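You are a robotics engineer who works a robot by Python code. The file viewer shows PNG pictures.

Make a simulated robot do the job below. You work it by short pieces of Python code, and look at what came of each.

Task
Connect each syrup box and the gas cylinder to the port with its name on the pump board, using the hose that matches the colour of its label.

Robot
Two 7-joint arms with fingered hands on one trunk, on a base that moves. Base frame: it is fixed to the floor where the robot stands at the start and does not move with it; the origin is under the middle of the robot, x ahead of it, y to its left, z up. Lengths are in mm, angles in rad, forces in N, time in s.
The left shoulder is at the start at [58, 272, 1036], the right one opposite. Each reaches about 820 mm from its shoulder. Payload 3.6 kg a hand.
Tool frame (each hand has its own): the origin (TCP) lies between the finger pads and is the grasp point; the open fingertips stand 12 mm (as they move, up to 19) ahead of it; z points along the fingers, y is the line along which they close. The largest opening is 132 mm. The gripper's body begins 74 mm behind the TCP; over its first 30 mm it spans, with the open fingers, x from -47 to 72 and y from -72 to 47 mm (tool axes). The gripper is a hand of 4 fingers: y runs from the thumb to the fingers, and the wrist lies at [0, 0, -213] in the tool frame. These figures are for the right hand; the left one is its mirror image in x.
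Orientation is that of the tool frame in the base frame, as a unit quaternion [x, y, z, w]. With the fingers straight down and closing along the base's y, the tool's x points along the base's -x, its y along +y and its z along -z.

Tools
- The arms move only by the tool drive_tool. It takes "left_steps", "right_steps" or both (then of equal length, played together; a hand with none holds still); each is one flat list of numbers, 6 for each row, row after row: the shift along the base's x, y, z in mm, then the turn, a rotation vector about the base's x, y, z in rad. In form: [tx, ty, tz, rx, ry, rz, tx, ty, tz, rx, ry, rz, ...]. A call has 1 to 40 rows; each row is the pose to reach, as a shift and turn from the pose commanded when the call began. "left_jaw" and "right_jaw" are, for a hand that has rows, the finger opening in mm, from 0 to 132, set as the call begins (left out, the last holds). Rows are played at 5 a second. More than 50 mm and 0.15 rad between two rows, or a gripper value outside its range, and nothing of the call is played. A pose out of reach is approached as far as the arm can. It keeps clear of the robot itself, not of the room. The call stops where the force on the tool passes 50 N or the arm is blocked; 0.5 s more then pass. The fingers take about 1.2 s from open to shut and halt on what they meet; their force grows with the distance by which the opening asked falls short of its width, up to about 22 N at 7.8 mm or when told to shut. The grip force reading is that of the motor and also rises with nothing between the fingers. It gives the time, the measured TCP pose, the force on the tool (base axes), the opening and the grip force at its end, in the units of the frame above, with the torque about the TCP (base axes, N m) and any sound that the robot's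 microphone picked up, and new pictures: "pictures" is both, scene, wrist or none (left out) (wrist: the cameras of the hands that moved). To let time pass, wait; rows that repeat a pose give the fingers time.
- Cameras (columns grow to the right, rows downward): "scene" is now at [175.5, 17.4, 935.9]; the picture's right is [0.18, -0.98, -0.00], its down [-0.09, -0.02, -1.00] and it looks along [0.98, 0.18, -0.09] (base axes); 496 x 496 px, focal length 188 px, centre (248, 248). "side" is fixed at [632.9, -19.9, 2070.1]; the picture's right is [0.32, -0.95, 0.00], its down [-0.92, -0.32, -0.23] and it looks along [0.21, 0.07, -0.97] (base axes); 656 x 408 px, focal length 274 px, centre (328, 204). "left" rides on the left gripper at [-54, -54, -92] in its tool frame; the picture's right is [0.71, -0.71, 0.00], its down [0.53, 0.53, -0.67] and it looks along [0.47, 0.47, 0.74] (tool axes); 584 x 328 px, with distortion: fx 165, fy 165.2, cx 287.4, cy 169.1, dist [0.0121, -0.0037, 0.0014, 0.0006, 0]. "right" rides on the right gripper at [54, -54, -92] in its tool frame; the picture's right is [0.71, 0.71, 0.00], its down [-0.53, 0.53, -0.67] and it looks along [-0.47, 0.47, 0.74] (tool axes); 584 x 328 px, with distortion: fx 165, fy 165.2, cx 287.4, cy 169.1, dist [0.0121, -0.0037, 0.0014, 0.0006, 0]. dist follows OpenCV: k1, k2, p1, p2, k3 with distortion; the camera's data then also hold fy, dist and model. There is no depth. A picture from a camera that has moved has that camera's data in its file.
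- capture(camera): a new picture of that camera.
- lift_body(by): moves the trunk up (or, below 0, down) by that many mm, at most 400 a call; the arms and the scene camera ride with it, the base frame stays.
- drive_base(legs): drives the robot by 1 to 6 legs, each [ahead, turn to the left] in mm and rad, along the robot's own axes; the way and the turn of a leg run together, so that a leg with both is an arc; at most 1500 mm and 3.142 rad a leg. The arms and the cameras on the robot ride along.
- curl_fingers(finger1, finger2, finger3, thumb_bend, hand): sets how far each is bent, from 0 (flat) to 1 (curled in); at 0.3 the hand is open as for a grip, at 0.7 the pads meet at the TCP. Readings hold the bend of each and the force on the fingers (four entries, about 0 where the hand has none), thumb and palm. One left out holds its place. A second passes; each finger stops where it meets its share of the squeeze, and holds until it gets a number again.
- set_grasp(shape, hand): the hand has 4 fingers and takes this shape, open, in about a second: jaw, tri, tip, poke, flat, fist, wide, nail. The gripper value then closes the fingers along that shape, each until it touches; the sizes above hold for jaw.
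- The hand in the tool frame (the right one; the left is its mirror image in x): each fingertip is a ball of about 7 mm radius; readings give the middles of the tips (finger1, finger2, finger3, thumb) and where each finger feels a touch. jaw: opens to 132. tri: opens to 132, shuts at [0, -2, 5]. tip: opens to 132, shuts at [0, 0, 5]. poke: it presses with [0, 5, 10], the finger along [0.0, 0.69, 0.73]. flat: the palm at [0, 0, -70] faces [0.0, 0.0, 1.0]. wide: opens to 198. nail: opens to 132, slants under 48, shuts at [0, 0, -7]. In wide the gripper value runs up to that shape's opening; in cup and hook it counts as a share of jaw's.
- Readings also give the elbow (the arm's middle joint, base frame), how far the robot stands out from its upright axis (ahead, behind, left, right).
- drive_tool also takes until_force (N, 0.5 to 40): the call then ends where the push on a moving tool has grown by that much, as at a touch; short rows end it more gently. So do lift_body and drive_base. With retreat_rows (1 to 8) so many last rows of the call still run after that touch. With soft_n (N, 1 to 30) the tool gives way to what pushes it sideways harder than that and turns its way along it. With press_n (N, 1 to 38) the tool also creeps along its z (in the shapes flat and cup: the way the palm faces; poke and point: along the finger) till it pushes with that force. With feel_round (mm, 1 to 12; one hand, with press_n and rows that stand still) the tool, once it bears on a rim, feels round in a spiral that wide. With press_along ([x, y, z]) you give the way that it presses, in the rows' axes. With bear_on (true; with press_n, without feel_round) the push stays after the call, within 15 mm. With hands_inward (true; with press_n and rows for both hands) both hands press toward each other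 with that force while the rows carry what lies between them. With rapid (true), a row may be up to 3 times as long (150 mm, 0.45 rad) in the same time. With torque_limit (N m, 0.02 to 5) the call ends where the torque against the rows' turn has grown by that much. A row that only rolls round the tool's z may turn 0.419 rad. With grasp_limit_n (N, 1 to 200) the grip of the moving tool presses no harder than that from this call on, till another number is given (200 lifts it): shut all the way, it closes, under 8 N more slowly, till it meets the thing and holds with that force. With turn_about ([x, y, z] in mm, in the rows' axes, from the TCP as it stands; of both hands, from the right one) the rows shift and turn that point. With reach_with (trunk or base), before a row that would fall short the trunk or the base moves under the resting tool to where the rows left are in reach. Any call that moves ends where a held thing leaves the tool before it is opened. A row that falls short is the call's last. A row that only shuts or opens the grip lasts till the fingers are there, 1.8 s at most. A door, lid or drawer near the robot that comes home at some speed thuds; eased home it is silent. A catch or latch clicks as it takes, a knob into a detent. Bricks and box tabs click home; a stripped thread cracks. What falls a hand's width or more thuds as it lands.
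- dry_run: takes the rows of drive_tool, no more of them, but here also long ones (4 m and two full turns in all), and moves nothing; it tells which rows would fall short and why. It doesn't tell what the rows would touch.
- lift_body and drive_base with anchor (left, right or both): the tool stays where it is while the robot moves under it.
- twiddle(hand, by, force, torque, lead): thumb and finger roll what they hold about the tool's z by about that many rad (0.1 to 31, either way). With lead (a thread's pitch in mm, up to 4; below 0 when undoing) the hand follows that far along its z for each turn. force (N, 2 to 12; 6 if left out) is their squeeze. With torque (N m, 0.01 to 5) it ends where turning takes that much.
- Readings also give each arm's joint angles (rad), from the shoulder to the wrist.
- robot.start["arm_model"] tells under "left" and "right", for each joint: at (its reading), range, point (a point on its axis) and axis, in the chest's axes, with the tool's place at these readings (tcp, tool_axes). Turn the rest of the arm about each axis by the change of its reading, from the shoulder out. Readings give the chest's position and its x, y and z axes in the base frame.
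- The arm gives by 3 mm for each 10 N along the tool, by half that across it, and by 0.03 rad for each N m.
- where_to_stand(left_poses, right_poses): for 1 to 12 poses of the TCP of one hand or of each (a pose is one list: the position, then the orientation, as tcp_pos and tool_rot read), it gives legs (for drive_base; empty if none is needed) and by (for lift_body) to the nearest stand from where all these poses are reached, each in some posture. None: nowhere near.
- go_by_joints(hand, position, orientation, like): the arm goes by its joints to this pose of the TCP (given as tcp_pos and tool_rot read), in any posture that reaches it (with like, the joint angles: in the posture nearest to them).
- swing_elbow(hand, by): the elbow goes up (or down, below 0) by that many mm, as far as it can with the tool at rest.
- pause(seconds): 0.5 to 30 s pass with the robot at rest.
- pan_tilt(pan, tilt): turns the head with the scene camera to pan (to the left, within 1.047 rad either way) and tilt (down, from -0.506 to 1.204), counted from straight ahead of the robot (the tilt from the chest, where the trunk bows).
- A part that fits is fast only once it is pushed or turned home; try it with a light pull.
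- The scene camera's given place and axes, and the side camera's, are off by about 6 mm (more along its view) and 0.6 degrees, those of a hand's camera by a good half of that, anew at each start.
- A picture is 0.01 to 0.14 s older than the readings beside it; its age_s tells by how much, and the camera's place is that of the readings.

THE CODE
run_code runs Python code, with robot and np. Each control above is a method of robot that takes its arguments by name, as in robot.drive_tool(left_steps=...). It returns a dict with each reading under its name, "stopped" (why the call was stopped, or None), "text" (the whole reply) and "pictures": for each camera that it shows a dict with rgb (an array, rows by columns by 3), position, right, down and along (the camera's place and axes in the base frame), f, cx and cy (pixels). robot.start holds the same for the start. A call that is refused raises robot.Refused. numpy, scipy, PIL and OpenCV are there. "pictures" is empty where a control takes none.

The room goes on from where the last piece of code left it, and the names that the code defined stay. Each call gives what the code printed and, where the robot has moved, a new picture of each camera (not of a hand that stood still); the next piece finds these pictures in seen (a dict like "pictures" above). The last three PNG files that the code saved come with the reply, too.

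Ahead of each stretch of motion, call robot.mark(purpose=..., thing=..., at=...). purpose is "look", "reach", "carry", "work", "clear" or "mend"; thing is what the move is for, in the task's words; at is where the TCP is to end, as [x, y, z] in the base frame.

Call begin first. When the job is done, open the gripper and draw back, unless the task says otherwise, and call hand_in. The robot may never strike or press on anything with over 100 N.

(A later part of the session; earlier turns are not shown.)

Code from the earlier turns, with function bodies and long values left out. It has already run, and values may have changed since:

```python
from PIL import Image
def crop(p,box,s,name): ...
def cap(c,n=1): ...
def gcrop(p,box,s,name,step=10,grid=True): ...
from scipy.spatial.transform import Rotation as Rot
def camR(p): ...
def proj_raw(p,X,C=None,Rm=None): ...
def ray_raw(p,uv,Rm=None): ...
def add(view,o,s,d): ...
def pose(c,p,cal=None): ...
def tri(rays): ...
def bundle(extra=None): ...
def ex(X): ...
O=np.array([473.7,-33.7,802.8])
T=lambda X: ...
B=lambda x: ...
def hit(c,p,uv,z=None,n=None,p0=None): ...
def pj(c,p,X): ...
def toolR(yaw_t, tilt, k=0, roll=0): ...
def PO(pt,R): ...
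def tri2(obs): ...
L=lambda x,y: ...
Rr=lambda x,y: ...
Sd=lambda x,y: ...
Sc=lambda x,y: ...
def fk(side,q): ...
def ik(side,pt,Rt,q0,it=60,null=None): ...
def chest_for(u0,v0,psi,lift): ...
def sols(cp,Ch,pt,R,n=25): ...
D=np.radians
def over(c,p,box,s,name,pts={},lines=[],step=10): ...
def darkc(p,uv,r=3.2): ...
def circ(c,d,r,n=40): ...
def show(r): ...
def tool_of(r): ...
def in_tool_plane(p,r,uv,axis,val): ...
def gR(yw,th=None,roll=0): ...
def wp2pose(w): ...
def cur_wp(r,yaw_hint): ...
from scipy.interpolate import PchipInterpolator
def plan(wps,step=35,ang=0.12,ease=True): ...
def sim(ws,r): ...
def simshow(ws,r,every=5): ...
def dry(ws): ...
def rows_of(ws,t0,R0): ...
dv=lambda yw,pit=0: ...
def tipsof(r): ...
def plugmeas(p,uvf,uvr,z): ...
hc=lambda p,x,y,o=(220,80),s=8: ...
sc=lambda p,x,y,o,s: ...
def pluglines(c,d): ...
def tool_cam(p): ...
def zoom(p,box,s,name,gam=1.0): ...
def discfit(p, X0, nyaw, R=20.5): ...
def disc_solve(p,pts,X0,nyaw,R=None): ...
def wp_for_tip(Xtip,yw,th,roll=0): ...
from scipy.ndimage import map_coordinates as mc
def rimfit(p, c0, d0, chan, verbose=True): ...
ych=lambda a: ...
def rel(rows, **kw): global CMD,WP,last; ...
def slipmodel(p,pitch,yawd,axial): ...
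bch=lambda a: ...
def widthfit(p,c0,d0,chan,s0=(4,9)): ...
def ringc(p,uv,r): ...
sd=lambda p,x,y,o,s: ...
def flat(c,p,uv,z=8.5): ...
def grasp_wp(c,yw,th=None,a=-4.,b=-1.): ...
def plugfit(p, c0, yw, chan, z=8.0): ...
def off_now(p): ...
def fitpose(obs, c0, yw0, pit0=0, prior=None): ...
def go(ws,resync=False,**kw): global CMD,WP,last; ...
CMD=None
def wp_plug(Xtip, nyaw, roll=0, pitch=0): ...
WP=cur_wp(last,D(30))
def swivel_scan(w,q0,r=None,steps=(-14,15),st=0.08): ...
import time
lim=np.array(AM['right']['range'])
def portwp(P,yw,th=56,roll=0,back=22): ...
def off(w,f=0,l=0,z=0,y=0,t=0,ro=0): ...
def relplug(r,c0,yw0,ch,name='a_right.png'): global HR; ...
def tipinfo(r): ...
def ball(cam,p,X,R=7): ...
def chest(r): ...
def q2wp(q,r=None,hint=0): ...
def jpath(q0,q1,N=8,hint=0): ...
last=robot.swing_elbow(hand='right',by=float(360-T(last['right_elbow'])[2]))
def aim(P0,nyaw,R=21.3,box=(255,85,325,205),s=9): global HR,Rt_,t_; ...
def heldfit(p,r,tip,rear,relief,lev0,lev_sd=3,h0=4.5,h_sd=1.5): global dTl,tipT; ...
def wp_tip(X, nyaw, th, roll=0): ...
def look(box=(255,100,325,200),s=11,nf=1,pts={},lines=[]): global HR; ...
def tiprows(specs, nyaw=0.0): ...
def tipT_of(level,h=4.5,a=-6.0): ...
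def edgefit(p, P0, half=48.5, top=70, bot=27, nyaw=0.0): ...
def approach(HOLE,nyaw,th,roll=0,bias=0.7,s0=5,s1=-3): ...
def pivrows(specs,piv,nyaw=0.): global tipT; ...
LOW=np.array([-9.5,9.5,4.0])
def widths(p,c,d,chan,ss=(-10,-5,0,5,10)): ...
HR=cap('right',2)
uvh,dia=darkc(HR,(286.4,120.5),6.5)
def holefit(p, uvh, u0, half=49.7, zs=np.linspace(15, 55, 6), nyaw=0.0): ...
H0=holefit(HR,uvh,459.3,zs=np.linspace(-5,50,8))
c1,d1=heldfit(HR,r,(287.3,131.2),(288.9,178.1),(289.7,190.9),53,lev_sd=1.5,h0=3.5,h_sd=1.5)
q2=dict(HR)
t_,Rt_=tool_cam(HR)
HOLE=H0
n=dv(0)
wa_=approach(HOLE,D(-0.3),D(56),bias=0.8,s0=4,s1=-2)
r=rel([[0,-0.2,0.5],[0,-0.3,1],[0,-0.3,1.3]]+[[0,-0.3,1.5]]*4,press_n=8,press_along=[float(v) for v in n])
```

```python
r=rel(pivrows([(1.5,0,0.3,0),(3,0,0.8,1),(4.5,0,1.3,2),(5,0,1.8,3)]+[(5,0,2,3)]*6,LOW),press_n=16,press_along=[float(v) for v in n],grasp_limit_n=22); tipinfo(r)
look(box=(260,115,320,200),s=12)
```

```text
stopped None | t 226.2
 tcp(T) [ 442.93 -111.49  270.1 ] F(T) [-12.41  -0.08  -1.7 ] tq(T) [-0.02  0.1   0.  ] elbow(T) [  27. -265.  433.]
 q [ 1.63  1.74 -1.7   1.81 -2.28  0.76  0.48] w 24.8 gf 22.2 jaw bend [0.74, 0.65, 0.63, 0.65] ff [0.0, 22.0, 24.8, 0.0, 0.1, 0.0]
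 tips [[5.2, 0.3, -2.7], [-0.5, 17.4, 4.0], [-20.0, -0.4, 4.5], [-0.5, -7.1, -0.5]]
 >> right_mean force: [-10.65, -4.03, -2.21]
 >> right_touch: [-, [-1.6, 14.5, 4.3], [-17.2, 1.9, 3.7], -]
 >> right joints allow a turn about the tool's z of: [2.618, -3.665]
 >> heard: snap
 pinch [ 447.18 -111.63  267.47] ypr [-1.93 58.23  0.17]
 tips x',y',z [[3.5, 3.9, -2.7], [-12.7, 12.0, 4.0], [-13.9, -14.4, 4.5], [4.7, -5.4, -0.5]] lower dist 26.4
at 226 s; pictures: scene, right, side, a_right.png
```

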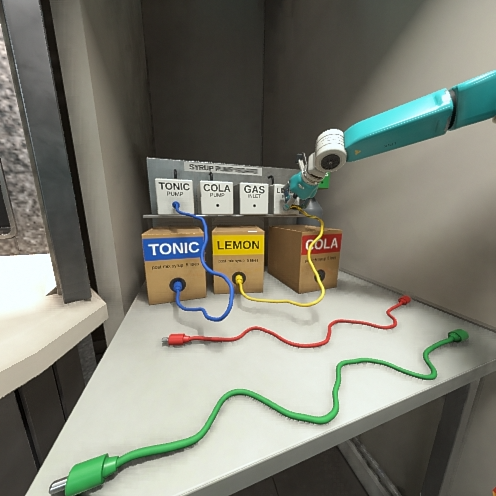

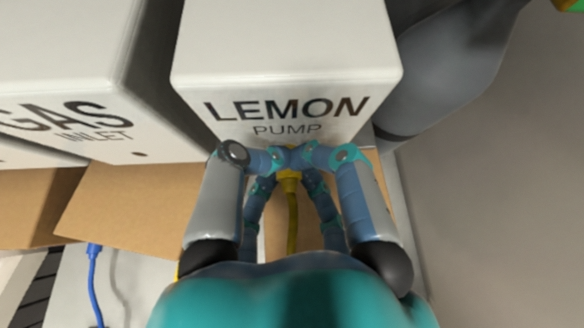

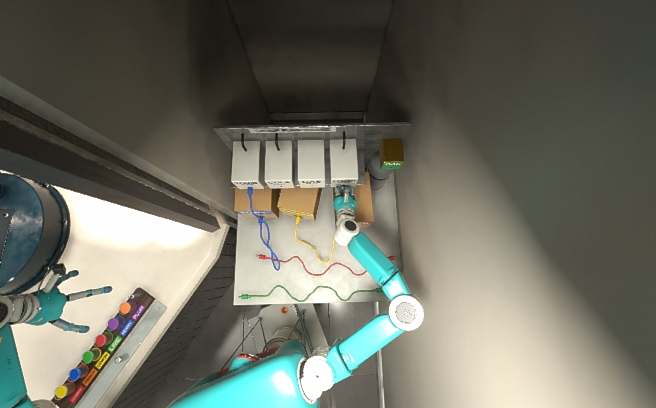

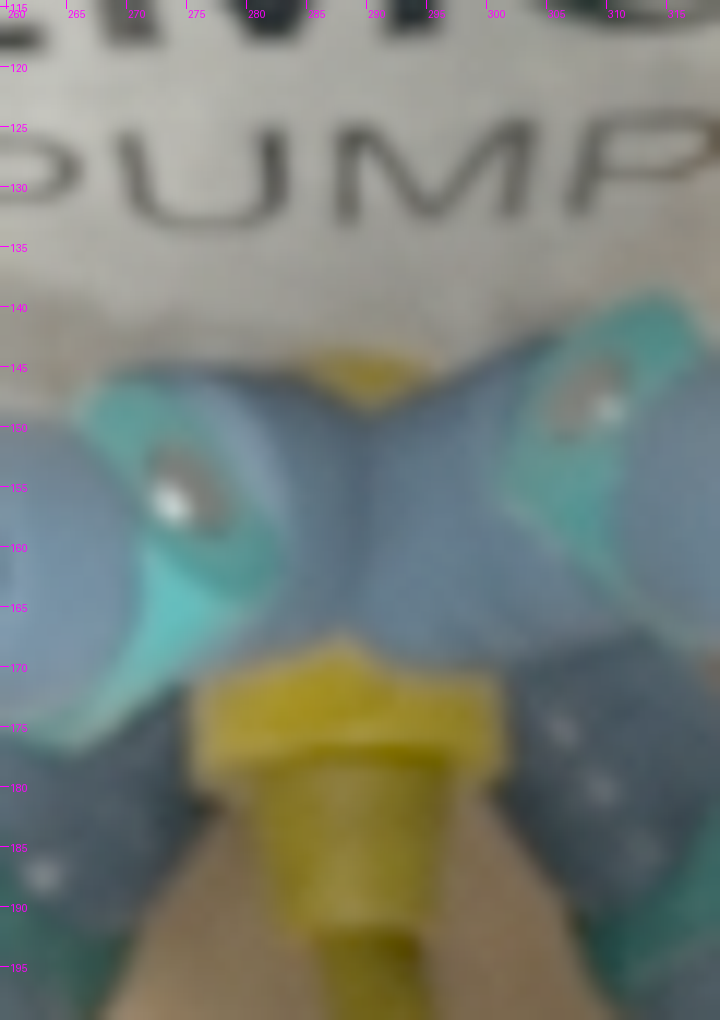

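```python
r=rel([[-4,0,-0.6],[-8,0,-1.2],[-10.5,0,-1.6],[-10.5,0,-1.6]])
SD=cap('side',3); SC=cap('scene',3)
gcrop(SD,(225,175,405,305),7,'a_side.png',10)
gcrop(SC,(140,190,420,380),5,'a_scene.png',20)
print(T(pose('scene',SC)[0]),T(pose('side',SD)[0]))
```

```text
stopped None | t 227.5
 tcp(T) [ 441.93 -111.01  268.4 ] F(T) [7.17 0.64 0.5 ] tq(T) [-0.03 -0.11  0.  ] elbow(T) [  28. -272.  432.]
 q [ 1.62  1.76 -1.69  1.84 -2.31  0.76  0.51] w 24.6 gf 22.5 jaw bend [0.73, 0.65, 0.63, 0.65] ff [0.0, 22.6, 25.6, 0.1, 0.0, 0.0]
 tips [[5.2, 0.3, -2.7], [-0.5, 17.4, 4.0], [-20.0, -0.4, 4.5], [-0.5, -7.1, -0.5]]
 >> right_touch: [-, [-2.1, 13.9, 3.7], [-17.3, 1.9, 3.9], -]
 >> right joints allow a turn about the tool's z of: [2.443, -3.665]
 pinch [ 446.21 -111.15  265.82] ypr [-1.97 58.89  0.25]
[-129.09  223.42  249.49] [ 155.08  -41.34 1270.69]
at 227 s; pictures: scene, side, a_side.png, a_scene.png
```

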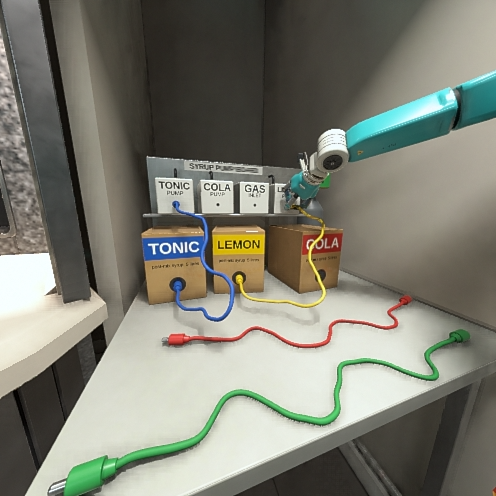

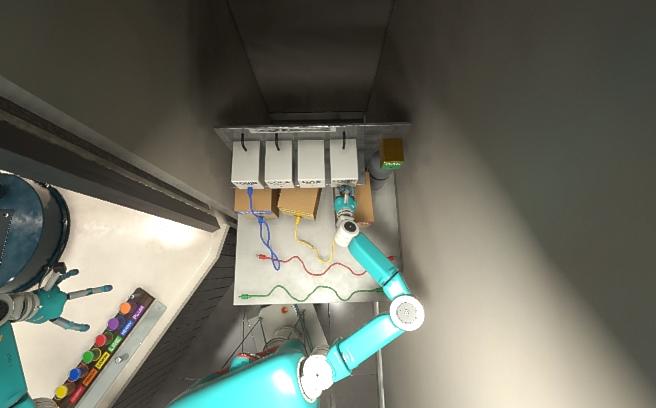

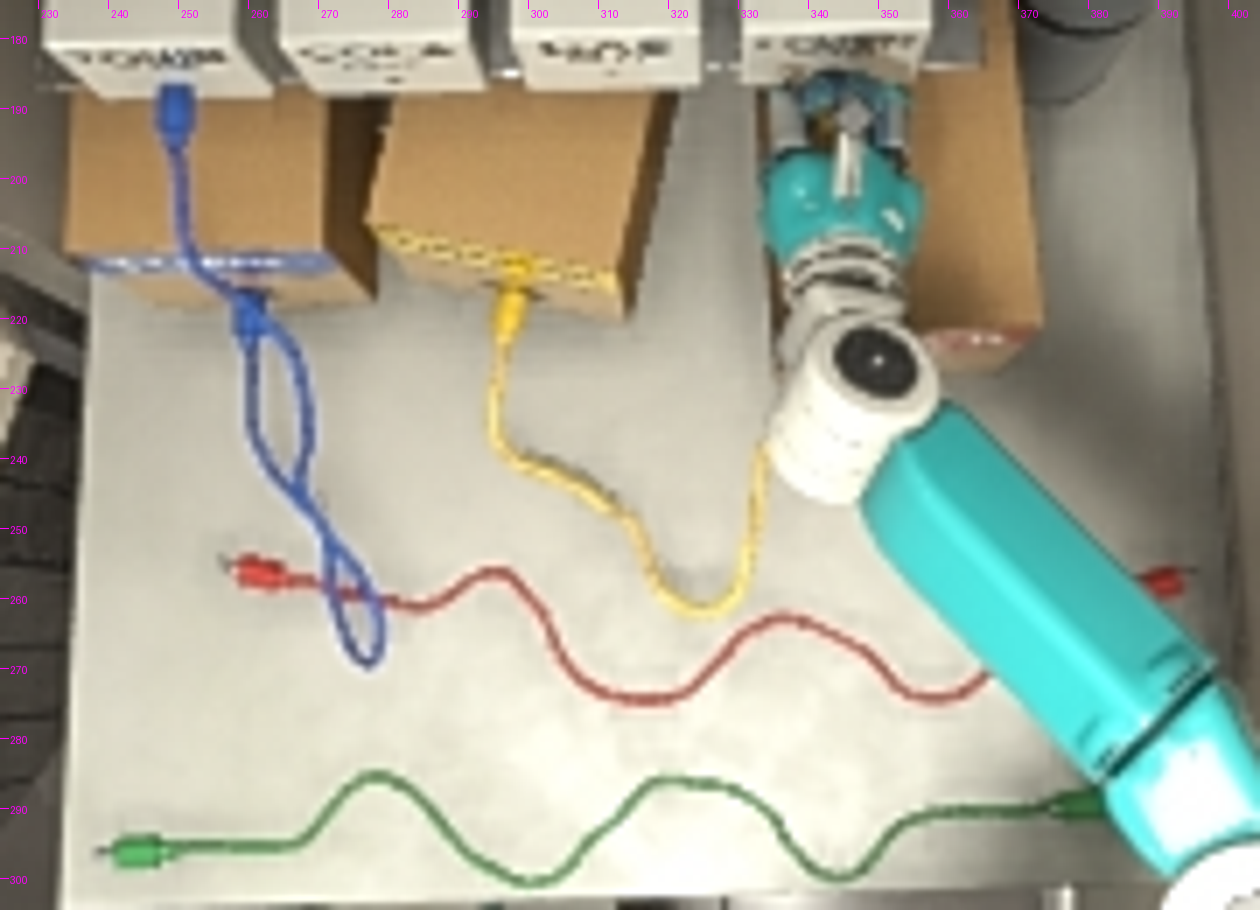

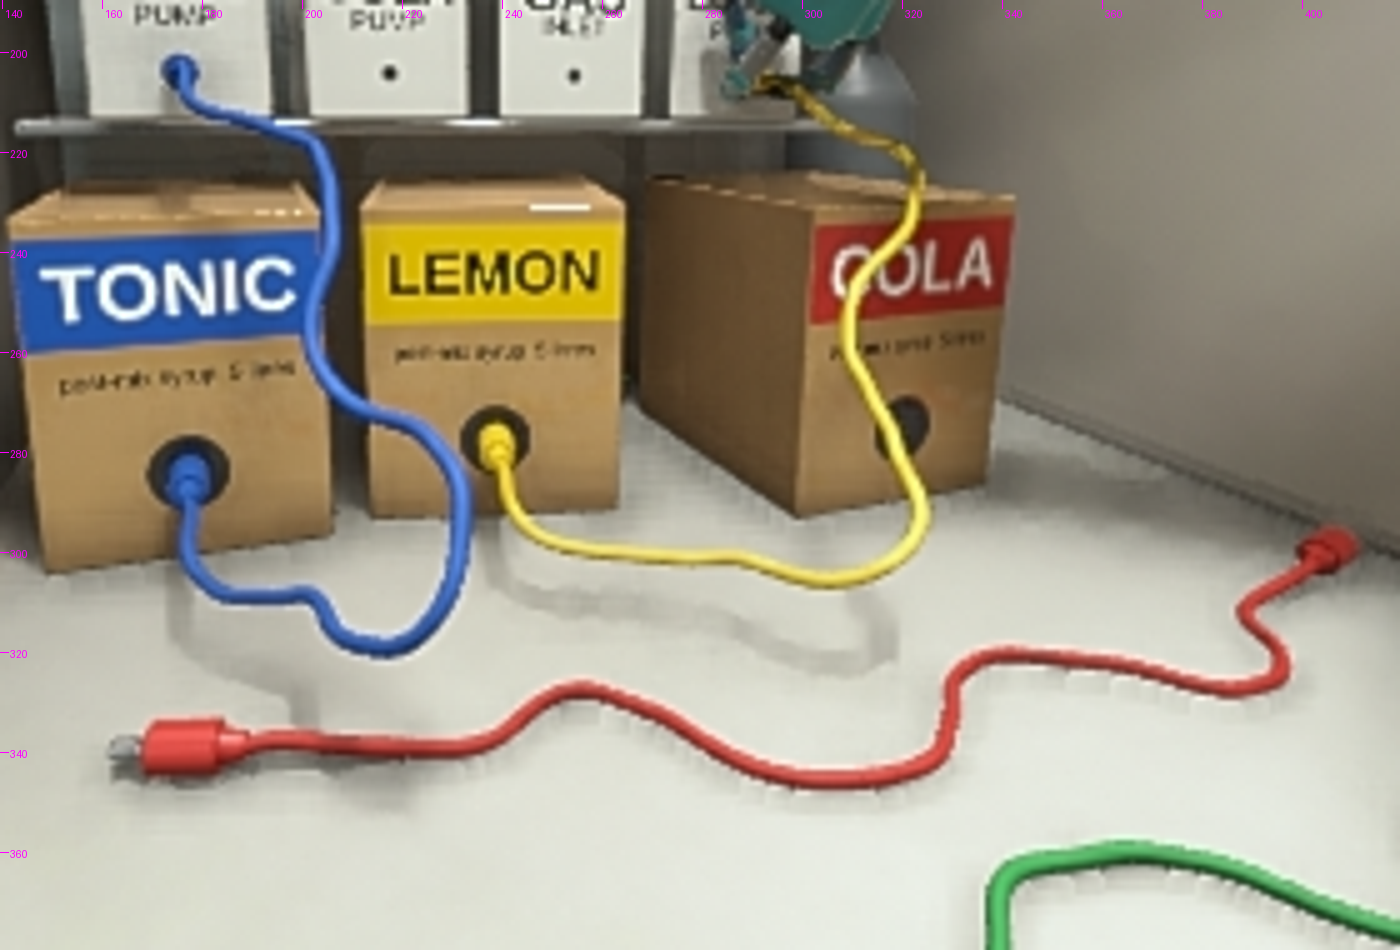

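```python
from scipy.interpolate import splprep,splev
def dens(P,N=200):
    P=np.array(P,float); tck,u=splprep(P.T,s=0,k=min(3,len(P)-1)); return np.array(splev(np.linspace(0,1,N),tck)).T
def curve3d(Ps,Pc,so,ss,co,cs):
    A=dens(Ps)/ss+so; Bc=dens(Pc)/cs+co
    C1,R1=pose('side',SD); C2,R2=pose('scene',SC)
    d1=np.array([ray_raw(SD,a,R1) for a in A]); d2=np.array([ray_raw(SC,b,R2) for b in Bc])
    cr=np.cross(d1[:,None],d2[None]); E=np.abs(cr@(C2-C1))/np.linalg.norm(cr,axis=2)
    N=len(A); Cst=np.full((N,N),1e9); Cst[0,0]=0; bk={}
    for i in range(N):
        for j in range(N):
            if i+j==0: continue
            opts=[(Cst[i-1,j-1] if i and j else 1e9,(i-1,j-1)),((Cst[i-1,j]+1) if i else 1e9,(i-1,j)),((Cst[i,j-1]+1) if j else 1e9,(i,j-1))]
            m=min(opts); Cst[i,j]=m[0]+E[i,j]; bk[i,j]=m[1]
    k=(N-1,N-1); path=[k]
    while k!=(0,0): k=bk[k]; path.append(k)
    return np.array([T(tri([(C1,d1[i]),(C2,d2[j])])) for i,j in path[::-1]])
blue3=curve3d([(250,335),(252,420),(270,465),(300,500),(335,548),(370,590),(380,630),(368,665),(345,640),(332,580),(325,535),(300,495),(305,440),(300,370),(270,325),(215,285),(185,230),(177,150)],
 [(188,505),(186,555),(215,592),(270,596),(310,598),(335,635),(385,652),(435,620),(461,540),(455,470),(410,420),(350,400),(315,350),(318,290),(331,210),(312,142),(260,122),(200,105),(182,85)],(225,175),7,(140,190),5)
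yel3=curve3d([(503,340),(495,420),(515,460),(575,485),(628,522),(655,580),(700,610),(740,590),(755,520),(765,445)],[(500,465),(510,510),(550,543),(640,554),(740,560),(790,576),(850,578),(905,550),(920,505),(885,420),(850,340),(855,290)],(225,175),7,(140,190),5)
print(blue3[::12].round()); print(yel3[::14].round())
gr=np.array([flat(*sd(SD,x,y,(225,175),7),z=2) for x,y in dens([(180,847),(290,845),(330,805),(378,775),(425,805),(470,855),(530,882),(575,862),(615,820),(660,781),(725,790),(775,825),(805,865),(840,878),(875,855),(910,820),(960,810),(1050,807)],100)])
print('hose length',np.linalg.norm(np.diff(gr,axis=0),axis=1).sum(), np.linalg.norm(np.diff(blue3[::6],axis=0),axis=1).sum())
red2=np.array([flat(*sd(SD,x,y,(225,175),7),z=2) for x,y in [(258,573),(305,583),(380,600),(425,605),(495,571),(545,625),(580,680),(640,700),(700,685),(780,618),(860,645),(935,698),(990,672)]]); print(red2.round())
```

```text
[[356. 255.  40.]
 [319. 256.  37.]
 [283. 247.  34.]
 [253. 224.  39.]
 [225. 201.  48.]
 [207. 187.  35.]
 [180. 167.  54.]
 [153. 161.  89.]
 [153. 158. 111.]
 [148. 163. 135.]
 [169. 175. 143.]
 [201. 181. 136.]
 [232. 192. 137.]
 [245. 196. 159.]
 [261. 190. 181.]
 [291. 183. 204.]
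 [318. 189. 228.]
 [339. 211. 234.]
 [359. 234. 240.]
 [388. 244. 251.]
 [420. 247. 251.]]
[[348.  91.  44.]
 [325.  97.  45.]
 [298.  97.  38.]
 [274.  86.  33.]
 [262.  66.  30.]
 [254.  42.  30.]
 [241.  21.  33.]
 [221.   7.  37.]
 [197.  -3.  40.]
 [180. -17.  46.]
 [174. -36.  55.]
 [185. -56.  68.]
 [205. -67.  79.]
 [226. -68.  95.]
 [248. -68. 111.]
 [268. -74. 131.]]
hose length 651.6552366443477 663.2912373922329
[[ 205.  254.    2.]
 [ 198.  224.    2.]
 [ 186.  175.    2.]
 [ 182.  146.    2.]
 [ 203.  100.    2.]
 [ 168.   68.    2.]
 [ 133.   45.    2.]
 [ 120.    7.    2.]
 [ 128.  -32.    2.]
 [ 169.  -84.    2.]
 [ 151. -135.    2.]
 [ 116. -182.    2.]
 [ 132. -218.    2.]]
at 227 s; pictures: none, as the robot has not moved
```

```python
NS=30; HL_=652.; SL=HL_/NS
def resamp(P,N):
    P=dens(P,400); s=np.r_[0,np.cumsum(np.linalg.norm(np.diff(P,axis=0),axis=1))]; return np.c_[[np.interp(np.linspace(0,s[-1],N+1),s,P[:,k]) for k in range(P.shape[1])]].T,s[-1]
def skew(v): return np.stack([np.stack([0*v[...,0],-v[...,2],v[...,1]],-1),np.stack([v[...,2],0*v[...,0],-v[...,0]],-1),np.stack([-v[...,1],v[...,0],0*v[...,0]],-1)],-2)
BOXES=[((381,180,-5),(640,330,186)),((385,10,-5),(640,160,186)),((325,-234,-5),(600,-85,186)),((460,-165,230),(640,300,330)),((497,-312,330),(600,-245,398))]
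class Rod:
    # starts at the held end; P: planar points from that plug's relief to the other's
    def __init__(s,P,yaw_far,Lg=200,mp=250,mu=0.6,tw=0.7):
        Q,L=resamp(P,NS); d=np.diff(Q,axis=0); a=np.unwrap(np.r_[np.arctan2(d[:,1],d[:,0]),yaw_far]); s.ang=a
        s.len=np.r_[np.full(NS,L/NS),23.25]; s.k=Lg**3/SL*np.array([tw,1,1]); s.m=np.r_[np.full(NS,SL),mp]; s.mu=mu; s.rad=np.r_[np.full(NS,3.5),9.6]
        s.R=Rot.from_rotvec(np.outer(a,[0,0,1])).as_matrix(); s.p0=np.r_[Q[0],7.6]; s.R0=s.R[0].copy(); s.rest=np.r_[0,np.diff(a)]; s.X=s.nodes(); s.N=np.zeros(NS+1); s.obs=None; s.fix=None
        s.Rr=Rot.from_rotvec(np.outer(s.rest,[0,0,1])).as_matrix()
    def nodes(s): return s.p0+np.cumsum(s.R[:,:,0]*s.len[:,None],0)
    def step(s,p0,R0,it=25):
        Xp=s.X.copy(); s.p0=np.array(p0,float); s.R0=R0; M=NS+1; tri_=np.tril(np.ones((M,M)))
        for k in range(it):
            X=s.nodes(); Pj=np.vstack([s.p0,X[:-1]]); J=(-skew(X[:,None]-Pj[None])*tri_[:,:,None,None]).transpose(0,2,1,3).reshape(M,3,3*M)
            Rp=np.concatenate([s.R0[None],s.R[:-1]])@s.Rr; e=Rot.from_matrix(Rp.transpose(0,2,1)@s.R).as_rotvec()
            g=np.einsum('nij,nj->ni',s.R,e*s.k).ravel(); H=np.zeros((3*M,3*M))
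            for i in range(M): H[3*i:3*i+3,3*i:3*i+3]=s.R[i]@np.diag(s.k)@s.R[i].T*1.3
            F=np.zeros((M,3)); C=np.zeros((M,3,3)); F[:,2]+=s.m; Nn=np.zeros(M); kc=150.
            def contact(i,nr,pen,kk=kc):
                F[i]-=kk*pen*nr; C[i]+=kk*np.outer(nr,nr); Nn[i]+=kk*pen
            for i in range(M):
                x=X[i]; pen=-2+s.rad[i]-x[2]
                if pen>0 and pen<40 and x[0]>0 and x[1]<372: contact(i,np.array([0,0,1.]),pen)
                pen=-380+s.rad[i]+(15 if i==NS else 0)-x[1]
                if pen>0: contact(i,np.array([0,1.,0]),pen)
                for lo,hi in BOXES:
                    dl=x-np.array(lo)+s.rad[i]; dh=np.array(hi)-x+s.rad[i]
                    if (dl>0).all() and (dh>0).all():
                        dd_=np.r_[dl[:2],dh]; j=np.argmin(dd_); contact(i,np.array([[-1,0,0],[0,-1,0],[1,0,0],[0,1,0],[0,0,1.]])[j],dd_[j])
            if s.obs is not None:
                dv_=X[:,None]-s.obs[None]; ds=np.linalg.norm(dv_,axis=2); j=ds.argmin(1)
                for i in np.where(ds.min(1)<16)[0]: contact(i,dv_[i,j[i]]/ds[i,j[i]],16-ds[i,j[i]],60.)
            s.N=0.6*s.N+0.4*np.minimum(Nn,3*s.m+200)
            dx=X-Xp; w=s.mu*s.N/np.sqrt((dx**2).sum(1)+0.05**2)+0.01; F+=w[:,None]*dx*[1,1,0]; C+=w[:,None,None]*np.diag([1,1,0.])+np.eye(3)*0.15
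            if s.fix is not None:
                F[-1]+=500*(X[-1]-s.fix[0]); C[-1]+=500*np.eye(3); er=Rot.from_matrix(s.R[-1]@s.fix[1].T).as_rotvec(); A=np.tile(np.eye(3),(1,M)); g=g+5e7*A.T@er; H+=5e7*A.T@A
            g=g+np.einsum('nij,ni->j',J,F); Jf=J.reshape(3*M,3*M); H+=Jf.T@(C@J).reshape(3*M,3*M)
            dq=-np.linalg.solve(H,g); mx=np.abs(Jf@dq).max(); dq*=min(1,12/max(mx,1e-9),0.25/np.abs(dq).max())
            s.R=Rot.from_rotvec(np.cumsum(dq.reshape(M,3),0)).as_matrix()@s.R
        s.X=s.nodes(); return s.X
    def move(s,way,step=12):
        # way: rows of plug centre u,v,z,yaw(deg of the pin)[,roll]
        way=np.array([list(w)+[0]*(5-len(w)) for w in way],float); seg=[max(np.linalg.norm(a[:3]-b[:3]),3*abs(a[3]-b[3]),1) for a,b in zip(way,way[1:])]; ss=np.r_[0,np.cumsum(seg)]; s.track=[]
        for w in PchipInterpolator(ss,way)(np.linspace(0,ss[-1],int(ss[-1]/step)+2)):
            R0=(Rot.from_rotvec([0,0,D(w[3])+np.pi])*Rot.from_rotvec([-D(w[4]),0,0])).as_matrix(); s.step(w[:3]+23.25*R0[:,0],R0); s.track.append(np.vstack([s.p0,s.X]))
        return s.end()
    def end(s): d=s.R[-1][:,0]; return np.r_[s.X[-1],np.degrees(np.arctan2(d[1],d[0])),np.degrees(np.arcsin(d[2]))].round()
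def draw(curves,name):
    from PIL import ImageDraw
    im=Image.new('RGB',(1500,760),'white'); d=ImageDraw.Draw(im)
    f1=lambda p:(420-p[1],600-p[0]); f2=lambda p:(950+p[0],600-p[2])
    d.rectangle([f1((600,372,0)),f1((0,-380,0))],outline='gray'); d.line([f2((0,0,0)),f2((540,0,0))],fill='gray')
    for lo,hi in BOXES: d.rectangle([f1(hi),f1(lo)],outline='brown'); d.rectangle([f2((lo[0],0,hi[2])),f2((hi[0],0,lo[2]))],outline='brown')
    for P,col,w in curves:
        for f in(f1,f2): d.line([f(p) for p in P],fill=col,width=w)
    im.save(name)
greenP=gr[:,:2]
t0=time.time(); cv=[(blue3,'blue',4),(yel3,'gold',4)]
# check with the blue hose: same waves as the green; left end fixed in the TONIC box, right end carried to the pump
blueP=greenP*[-1,1]+[250,-50]
for Lg,col in((170,'red'),(230,'green'),(300,'black')):
    rd=Rod(blueP[::-1],D(90),Lg=Lg); c0=rd.p0-23.25*rd.R0[:,0]
    for f in np.linspace(0,1,15): rd.fix=(rd.X[-1]*(1-f)+f*np.array([368,255,44.]),Rot.from_rotvec([0,0,D(90)*(1-f)]).as_matrix()); rd.step(rd.p0,rd.R0)
    rd.move([[c0[0],c0[1],7.6,-90],[207,-262,60,-84],[230,-165,190,-58],[295,30,275,-22],[372,205,272,-3],[446,248,256,0]])
    cv.append((rd.track[-1],col,2))
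draw(cv,'a_sim.png'); print(time.time()-t0)
```

```text
36.966758251190186
at 227 s; pictures: a_sim.png
```

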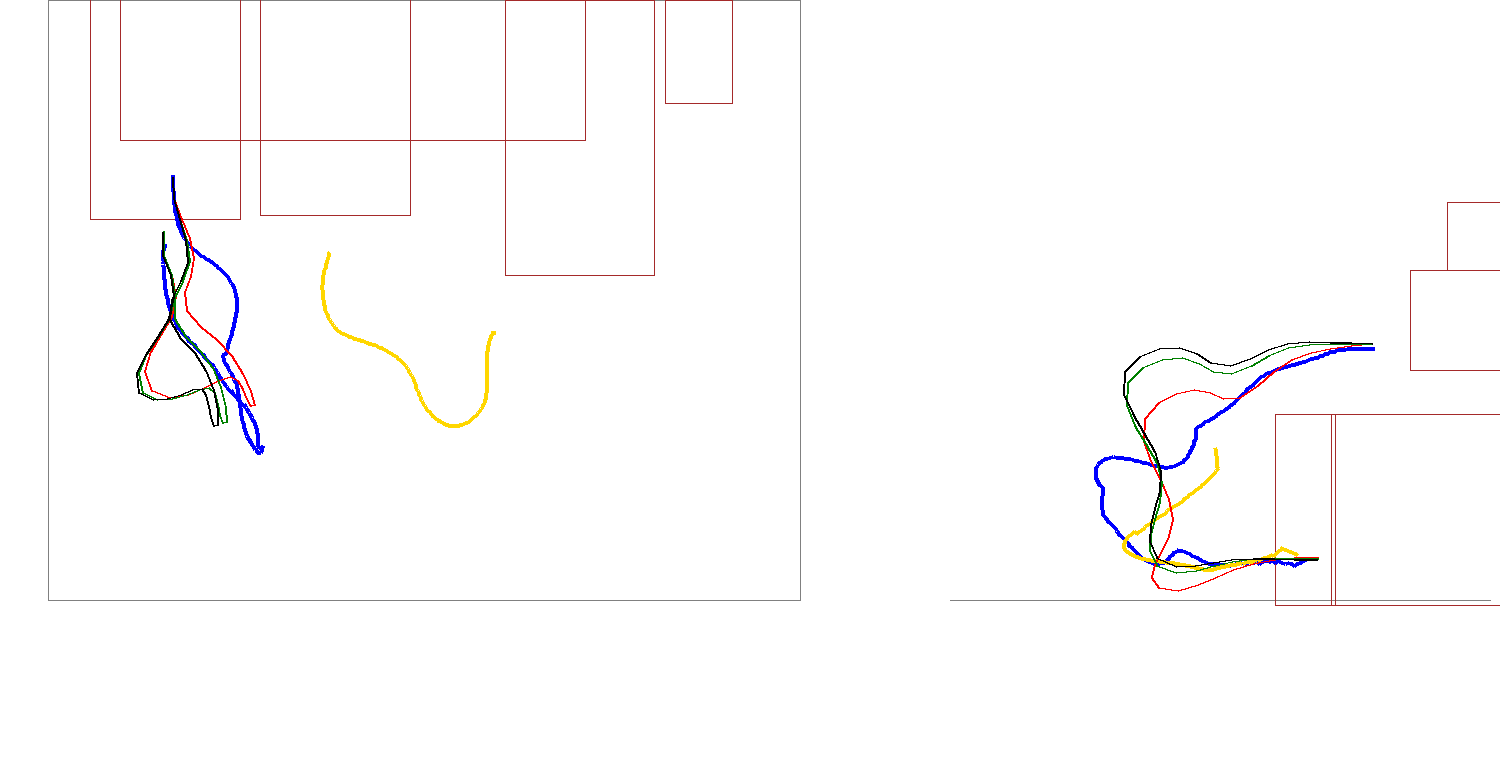

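```python
redpx=[(1120,597),(1060,609),(1015,624),(995,655),(965,690),(935,698),(900,685),(860,645),(820,625),(780,618),(740,645),(700,685),(640,700),(585,683),(545,625),(495,571),(460,585),(425,605),(380,600),(340,590),(297,581)]
redP=np.array([flat(*sd(SD,x,y,(225,175),7),z=2)[:2] for x,y in redpx]); print(redP[[0,-1]])
OBS=np.vstack([resamp(blue3[::8],130)[0],resamp(np.vstack([yel3[::10],[[300,-95,175],[340,-108,225],[423,-112,256]]]),130)[0]])
base=[(blue3,'blue',4),(OBS[131:],'gold',4),(np.c_[greenP,np.full(len(greenP),2)],'green',4),(np.c_[redP,np.full(len(redP),2)],'pink',4)]
def trial(P,yfar,way,Lg=185,mu=0.6,obs=None,mp=250):
    rd=Rod(P,D(yfar),Lg=Lg,mu=mu,mp=mp); rd.obs=OBS if obs is None else obs; c0=rd.p0-23.25*rd.R0[:,0]; y0=np.degrees(rd.ang[0])+180; y0=(y0+180)%360-180
    e=rd.move([[c0[0],c0[1],7.6,y0]]+way,step=16); print('far plug',e); return rd
t0=time.time()
rA=trial(redP,82,[[190,-325,50,-72],[230,-240,70,-35],[280,-165,50,2],[311,-161,46,4]])
rA2=trial(redP,82,[[170,-330,60,-76],[150,-320,300,-40],[170,-250,300,10],[230,-170,80,4],[311,-161,46,4]])
rB=trial(redP,82,[[190,-325,60,-76],[210,-260,260,-55],[280,-50,330,-20],[380,110,290,-2],[446,128,257,0]])
draw(base+[(rA.track[-1],'red',2),(rA2.track[-1],'orange',2),(rB.track[-1],'black',2)],'a_sim.png'); print(time.time()-t0)
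```

```text
[[ 177.09 -305.55]
 [ 199.59  228.87]]
far plug [206. 262.   6.  67.   3.]
far plug [145. 126.   6.  42.   3.]
far plug [200. 245.   4.  71.   1.]
16.28386664390564
at 227 s; pictures: a_sim.png
```

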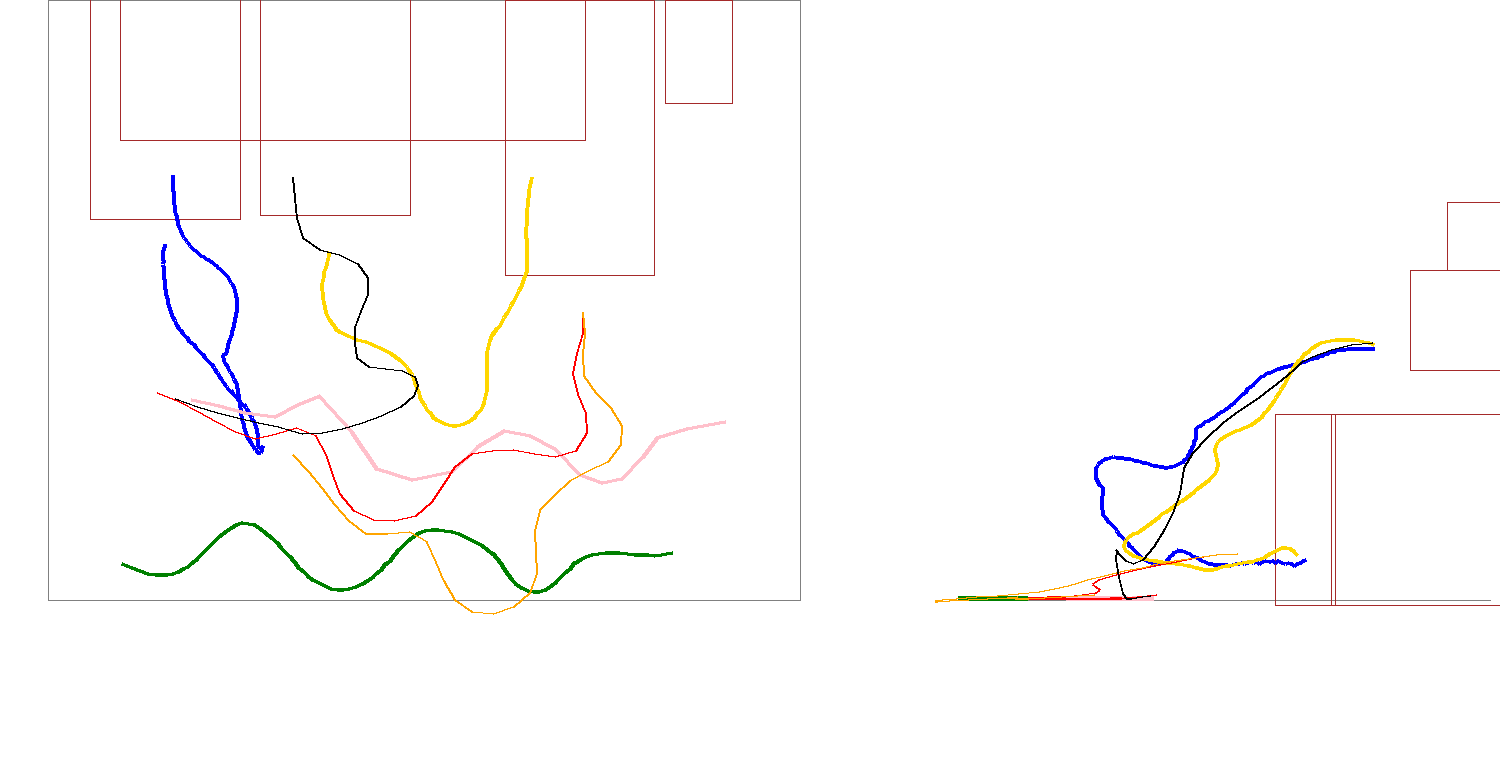

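```python
t0=time.time()
gRw=[[55,-272,60,-88],[150,-270,260,-60],[330,-275,370,-10],[483,-278,348,0]]
gLw=[[38,320,60,88],[90,250,260,60],[260,90,330,15],[446,8,257,0]]
cv=[]
for Lg,mp,col in((185,250,'red'),(230,100,'orange')):
    r1=trial(greenP[::-1],90,gRw,Lg=Lg,mp=mp); cv.append((r1.track[-1],col,2))
for Lg,mp,col in((185,250,'black'),(230,100,'gray')):
    r2=trial(greenP,-90,gLw,Lg=Lg,mp=mp); cv.append((r2.track[-1],col,2))
draw(base+cv,'a_sim.png'); print(time.time()-t0)
```

```text
far plug [104.   4.   6. 124. -25.]
far plug [ 71. -53.   6. 136. -31.]
far plug [  47. -272.    5. -127.    4.]
far plug [  36. -295.    5. -131.   -6.]
28.116036891937256
at 227 s; pictures: a_sim.png
```

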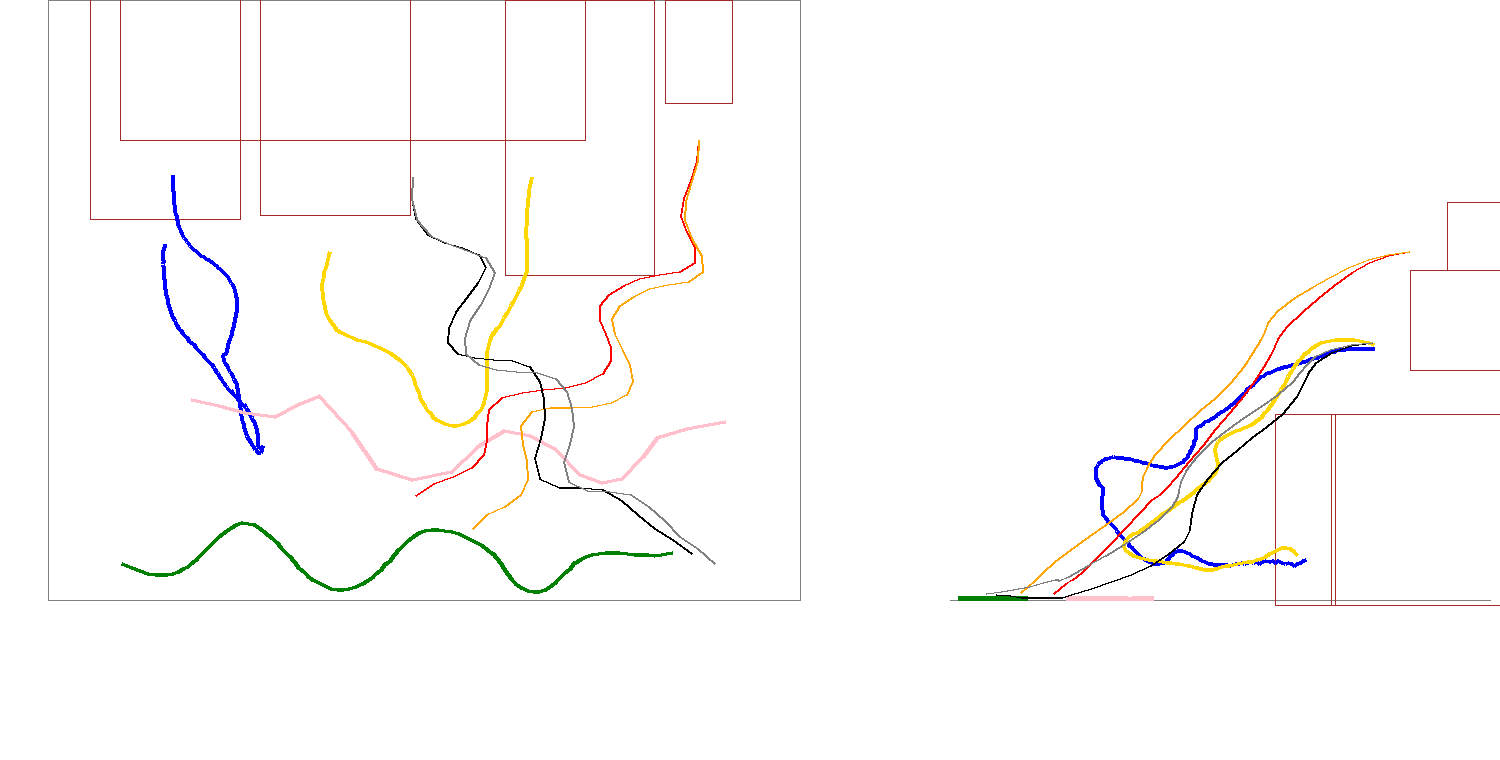

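```python
wrap=lambda a:(a+np.pi)%(2*np.pi)-np.pi
def scan(k,w,stepk=3,q0=None):
    print(k)
    q0=np.array([1.4,1.3,-1.7,1.9,-2.3,1.2,1.2]) if q0 is None else q0
    for i,q,el in swivel_scan(w,q0,steps=(-16,16),st=0.08)[::stepk]:
        if (q[:4]>lim[:4,0]).all() and (q[:4]<lim[:4,1]).all() and abs(q[5])<2.0:
            s_=np.sign(q[5]); A=np.array([wrap(q[4]+(np.pi if s_<0 else 0)),abs(q[5]),wrap(q[6]+(np.pi if s_<0 else 0))])
            print('   ',q[:4],'A',A,'B',np.array([wrap(A[0]+np.pi),-A[1],wrap(A[2]+np.pi)]),'elbow',el.round())
scan('gR-128',grasp_wp([47,-272,8],D(-128),D(51)))
for ro in (0,30,-30): scan('gas %d'%ro,portwp((497,-278,348),0,56,roll=ro,back=14))
scan('rL',grasp_wp([145,126,8],D(42),D(51)))
scan('tow',np.array([150,-320,310,D(-40),D(52),0]))
Ch,cp=chest(last); print('shoulder',T(Ch@fk('right',np.array(last['right_joint angles']))[2][1]+cp))
```

```text
gR-128
    [ 1.47  1.64 -2.34  2.04] A [-1.68  1.48  2.44] B [ 1.46 -1.48 -0.7 ] elbow [  48. -265.  398.]
    [ 1.1   1.7  -1.89  2.05] A [-1.73  1.59  2.43] B [ 1.41 -1.59 -0.71] elbow [  29. -283.  379.]
    [ 0.59  1.71 -1.29  2.05] A [-1.76  1.71  2.41] B [ 1.38 -1.71 -0.73] elbow [   9. -298.  356.]
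    [ 0.21  1.65 -0.85  2.04] A [-1.8   1.82  2.38] B [ 1.34 -1.82 -0.76] elbow [  -9. -309.  333.]
gas 0
    [ 2.18  1.76 -2.23  1.17] A [-1.27  0.63 -0.69] B [ 1.87 -0.63  2.45] elbow [  14. -267.  460.]
    [ 1.81  1.79 -1.77  1.18] A [-1.37  0.69 -0.66] B [ 1.77 -0.69  2.48] elbow [  15. -273.  443.]
    [ 1.31  1.78 -1.17  1.18] A [-1.46  0.77 -0.65] B [ 1.68 -0.77  2.5 ] elbow [  18. -278.  424.]
    [ 0.96  1.73 -0.7   1.16] A [-1.57  0.85 -0.64] B [ 1.57 -0.85  2.5 ] elbow [  23. -281.  404.]
    [ 0.72  1.61 -0.24  1.14] A [-1.77  1.   -0.66] B [ 1.37 -1.    2.48] elbow [  35. -280.  369.]
    [0.69 1.39 0.14 1.14] A [-2.08  1.22 -0.75] B [ 1.06 -1.22  2.39] elbow [  61. -262.  321.]
    [0.8  1.16 0.45 1.15] A [-2.43  1.43 -0.92] B [ 0.72 -1.43  2.22] elbow [  96. -221.  285.]
gas 30
    [ 2.06  1.74 -2.26  0.94] A [-0.4   0.69 -1.03] B [ 2.74 -0.69  2.11] elbow [  23. -264.  453.]
    [ 1.73  1.77 -1.81  0.96] A [-0.59  0.72 -0.93] B [ 2.55 -0.72  2.21] elbow [  22. -271.  437.]
    [ 1.26  1.76 -1.21  0.95] A [-0.78  0.77 -0.83] B [ 2.36 -0.77  2.31] elbow [  24. -277.  417.]
    [ 0.94  1.72 -0.75  0.94] A [-0.96  0.84 -0.76] B [ 2.18 -0.84  2.38] elbow [  27. -280.  398.]
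    [ 0.73  1.62 -0.3   0.93] A [-1.23  0.95 -0.69] B [ 1.91 -0.95  2.45] elbow [  35. -279.  370.]
    [0.68 1.45 0.1  0.92] A [-1.6   1.13 -0.66] B [ 1.54 -1.13  2.48] elbow [  53. -269.  334.]
    [0.78 1.26 0.43 0.93] A [-1.99  1.34 -0.71] B [ 1.15 -1.34  2.43] elbow [  81. -241.  304.]
gas -30
    [ 2.24  1.74 -2.3   1.36] A [-1.99  0.71 -0.41] B [ 1.15 -0.71  2.73] elbow [  16. -262.  466.]
    [ 1.87  1.77 -1.84  1.38] A [-2.03  0.79 -0.46] B [ 1.12 -0.79  2.68] elbow [  18. -270.  447.]
    [ 1.36  1.77 -1.23  1.38] A [-2.06  0.86 -0.52] B [ 1.08 -0.86  2.63] elbow [  22. -275.  425.]
    [ 1.    1.73 -0.77  1.36] A [-2.1   0.94 -0.57] B [ 1.04 -0.94  2.57] elbow [  26. -279.  404.]
    [ 0.72  1.6  -0.31  1.34] A [-2.22  1.06 -0.67] B [ 0.92 -1.06  2.47] elbow [  37. -279.  365.]
    [0.65 1.36 0.08 1.34] A [-2.46  1.25 -0.87] B [ 0.69 -1.25  2.27] elbow [  63. -259.  307.]
    [0.75 1.09 0.38 1.35] A [-2.75  1.41 -1.14] B [ 0.39 -1.41  2.  ] elbow [  97. -211.  259.]
rL
    [ 1.54  1.1  -2.43  2.48] A [2.76 1.16 1.43] B [-0.38 -1.16 -1.71] elbow [ 149. -134.  368.]
    [ 1.24  1.27 -2.06  2.49] A [2.84 1.07 1.13] B [-0.3  -1.07 -2.01] elbow [ 119. -196.  328.]
    [ 0.79  1.33 -1.53  2.5 ] A [2.98 1.   0.8 ] B [-0.16 -1.   -2.34] elbow [  75. -242.  275.]
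    [ 0.45  1.28 -1.13  2.49] A [3.1  0.98 0.54] B [-0.04 -0.98 -2.6 ] elbow [  36. -263.  232.]
    [ 0.15  1.14 -0.77  2.48] A [-3.05  0.98  0.23] B [ 0.09 -0.98 -2.91] elbow [ -13. -270.  178.]
    [-0.07  0.89 -0.48  2.47] A [-2.92  1.03 -0.15] B [ 0.22 -1.03  2.99] elbow [ -77. -253.  116.]
    [-0.2   0.56 -0.26  2.46] A [-2.82  1.13 -0.56] B [ 0.32 -1.13  2.58] elbow [-145. -199.   58.]
tow
shoulder [-141.98  -20.63  343.85]
at 227 s; pictures: none, as the robot has not moved
```

```python
def scan2(w,q0):
    s_=swivel_scan(w,q0,steps=(-12,14),st=0.08); o=[]
    for i,q,el in s_[::2]:
        if (q[:4]>lim[:4,0]).all() and (q[:4]<lim[:4,1]).all() and abs(q[5])<2.0:
            a5=wrap(q[4]+(np.pi if q[5]<0 else 0)+2)-2; o.append('%d:%.2f(%.1f)'%(el[2],a5,abs(q[5])))
    print(w[:3].round(),np.degrees(w[3:]).round(),' '.join(o))
q0=np.array([1.3,1.1,-1.6,2.1,-2.4,0.9,0.5])
for w in ([34,325,16,90,51,0],[34,325,16,90,46,0],[34,320,50,90,48,0],[50,305,140,82,42,0],[100,250,260,62,42,0],[100,250,260,62,52,0],[180,170,320,40,45,0],[280,80,325,15,50,0],[420,8,270,0,56,0],[350,-60,320,15,50,0],[250,80,310,45,48,0],[130,230,240,75,46,0]):
    w=np.array(w,float); w[3:]=D(w[3:]); scan2(w,q0)
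```

```text
[ 34. 325.  16.] [90. 51.  0.] 413:-3.74(0.8) 386:-3.62(0.7) 355:-3.47(0.6) 323:-3.30(0.6) 291:-3.12(0.6) 239:-2.86(0.6) 201:-2.70(0.7) 159:-2.58(0.8) 116:-2.49(0.9) 73:-2.45(1.0) 38:-2.45(1.2) 16:-2.49(1.4)
[ 34. 325.  16.] [90. 46.  0.] 430:-3.63(0.7) 405:-3.49(0.7) 377:-3.32(0.6) 346:-3.14(0.6) 312:-2.96(0.6) 255:-2.72(0.7) 211:-2.60(0.8) 164:-2.51(0.9) 116:-2.46(1.0) 71:-2.45(1.2) 36:-2.49(1.3) 16:-2.56(1.5)
[ 34. 320.  50.] [90. 48.  0.] 475:-3.76(0.8) 454:-3.64(0.7) 428:-3.48(0.6) 399:-3.30(0.6) 367:-3.11(0.6) 333:-2.93(0.6) 274:-2.69(0.7) 229:-2.56(0.8) 180:-2.47(0.9) 129:-2.42(1.0) 80:-2.41(1.2) 42:-2.44(1.4) 19:-2.51(1.6)
[ 50. 305. 140.] [82. 42.  0.] 568:-3.43(0.5) 551:-3.21(0.5) 530:-2.99(0.5) 503:-2.77(0.5) 469:-2.59(0.6) 428:-2.44(0.7) 352:-2.29(0.9) 294:-2.24(1.1) 232:-2.22(1.2) 170:-2.24(1.4) 113:-2.29(1.6) 71:-2.39(1.8) 48:-2.53(2.0)
[100. 250. 260.] [62. 42.  0.] 628:-2.35(0.3) 278:-1.92(1.7) 221:-2.00(1.9)
[100. 250. 260.] [62. 52.  0.] 
[180. 170. 320.] [40. 45.  0.] 578:-1.74(0.7) 545:-1.74(0.8) 519:-1.74(0.9) 495:-1.73(1.0) 458:-1.73(1.2) 427:-1.74(1.3) 387:-1.77(1.5) 336:-1.82(1.7) 284:-1.91(1.9)
[280.  80. 325.] [15. 50.  0.] 544:-1.96(0.9) 515:-1.96(1.0) 492:-1.96(1.1) 473:-1.96(1.2) 443:-1.96(1.3) 419:-1.96(1.4) 385:-1.99(1.5) 338:-2.06(1.7) 285:-2.17(1.9)
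[420.   8. 270.] [ 0. 56.  0.] 501:-2.29(0.8) 471:-2.29(0.9) 445:-2.30(1.0) 406:-2.31(1.1) 376:-2.34(1.2) 338:-2.38(1.3) 290:-2.46(1.4) 238:-2.58(1.6) 192:-2.74(1.7) 159:-2.92(1.7)
[350. -60. 320.] [15. 50.  0.] 436:-1.83(0.9) 438:-1.82(0.9) 439:-1.80(0.9) 440:-1.79(0.9) 441:-1.76(0.9) 442:-1.74(0.9) 443:-1.72(0.9) 446:-1.71(0.9) 457:-1.68(0.8) 501:-1.58(0.6) 550:-1.40(0.4)
[250.  80. 310.] [45. 48.  0.] 460:-1.57(0.7) 454:-1.57(0.8) 450:-1.56(0.8) 443:-1.53(0.8) 438:-1.52(0.8) 431:-1.52(0.8) 417:-1.53(0.9) 383:-1.58(1.0) 323:-1.67(1.3) 264:-1.77(1.5)
[130. 230. 240.] [75. 46.  0.] 577:-2.45(0.1) 566:-2.19(0.2) 545:-1.97(0.2) 513:-1.85(0.4) 481:-1.80(0.5) 434:-1.76(0.7) 400:-1.75(0.8) 358:-1.75(0.9) 306:-1.77(1.1) 246:-1.81(1.4) 188:-1.88(1.6) 143:-1.97(1.9)
at 227 s; pictures: none, as the robot has not moved
```

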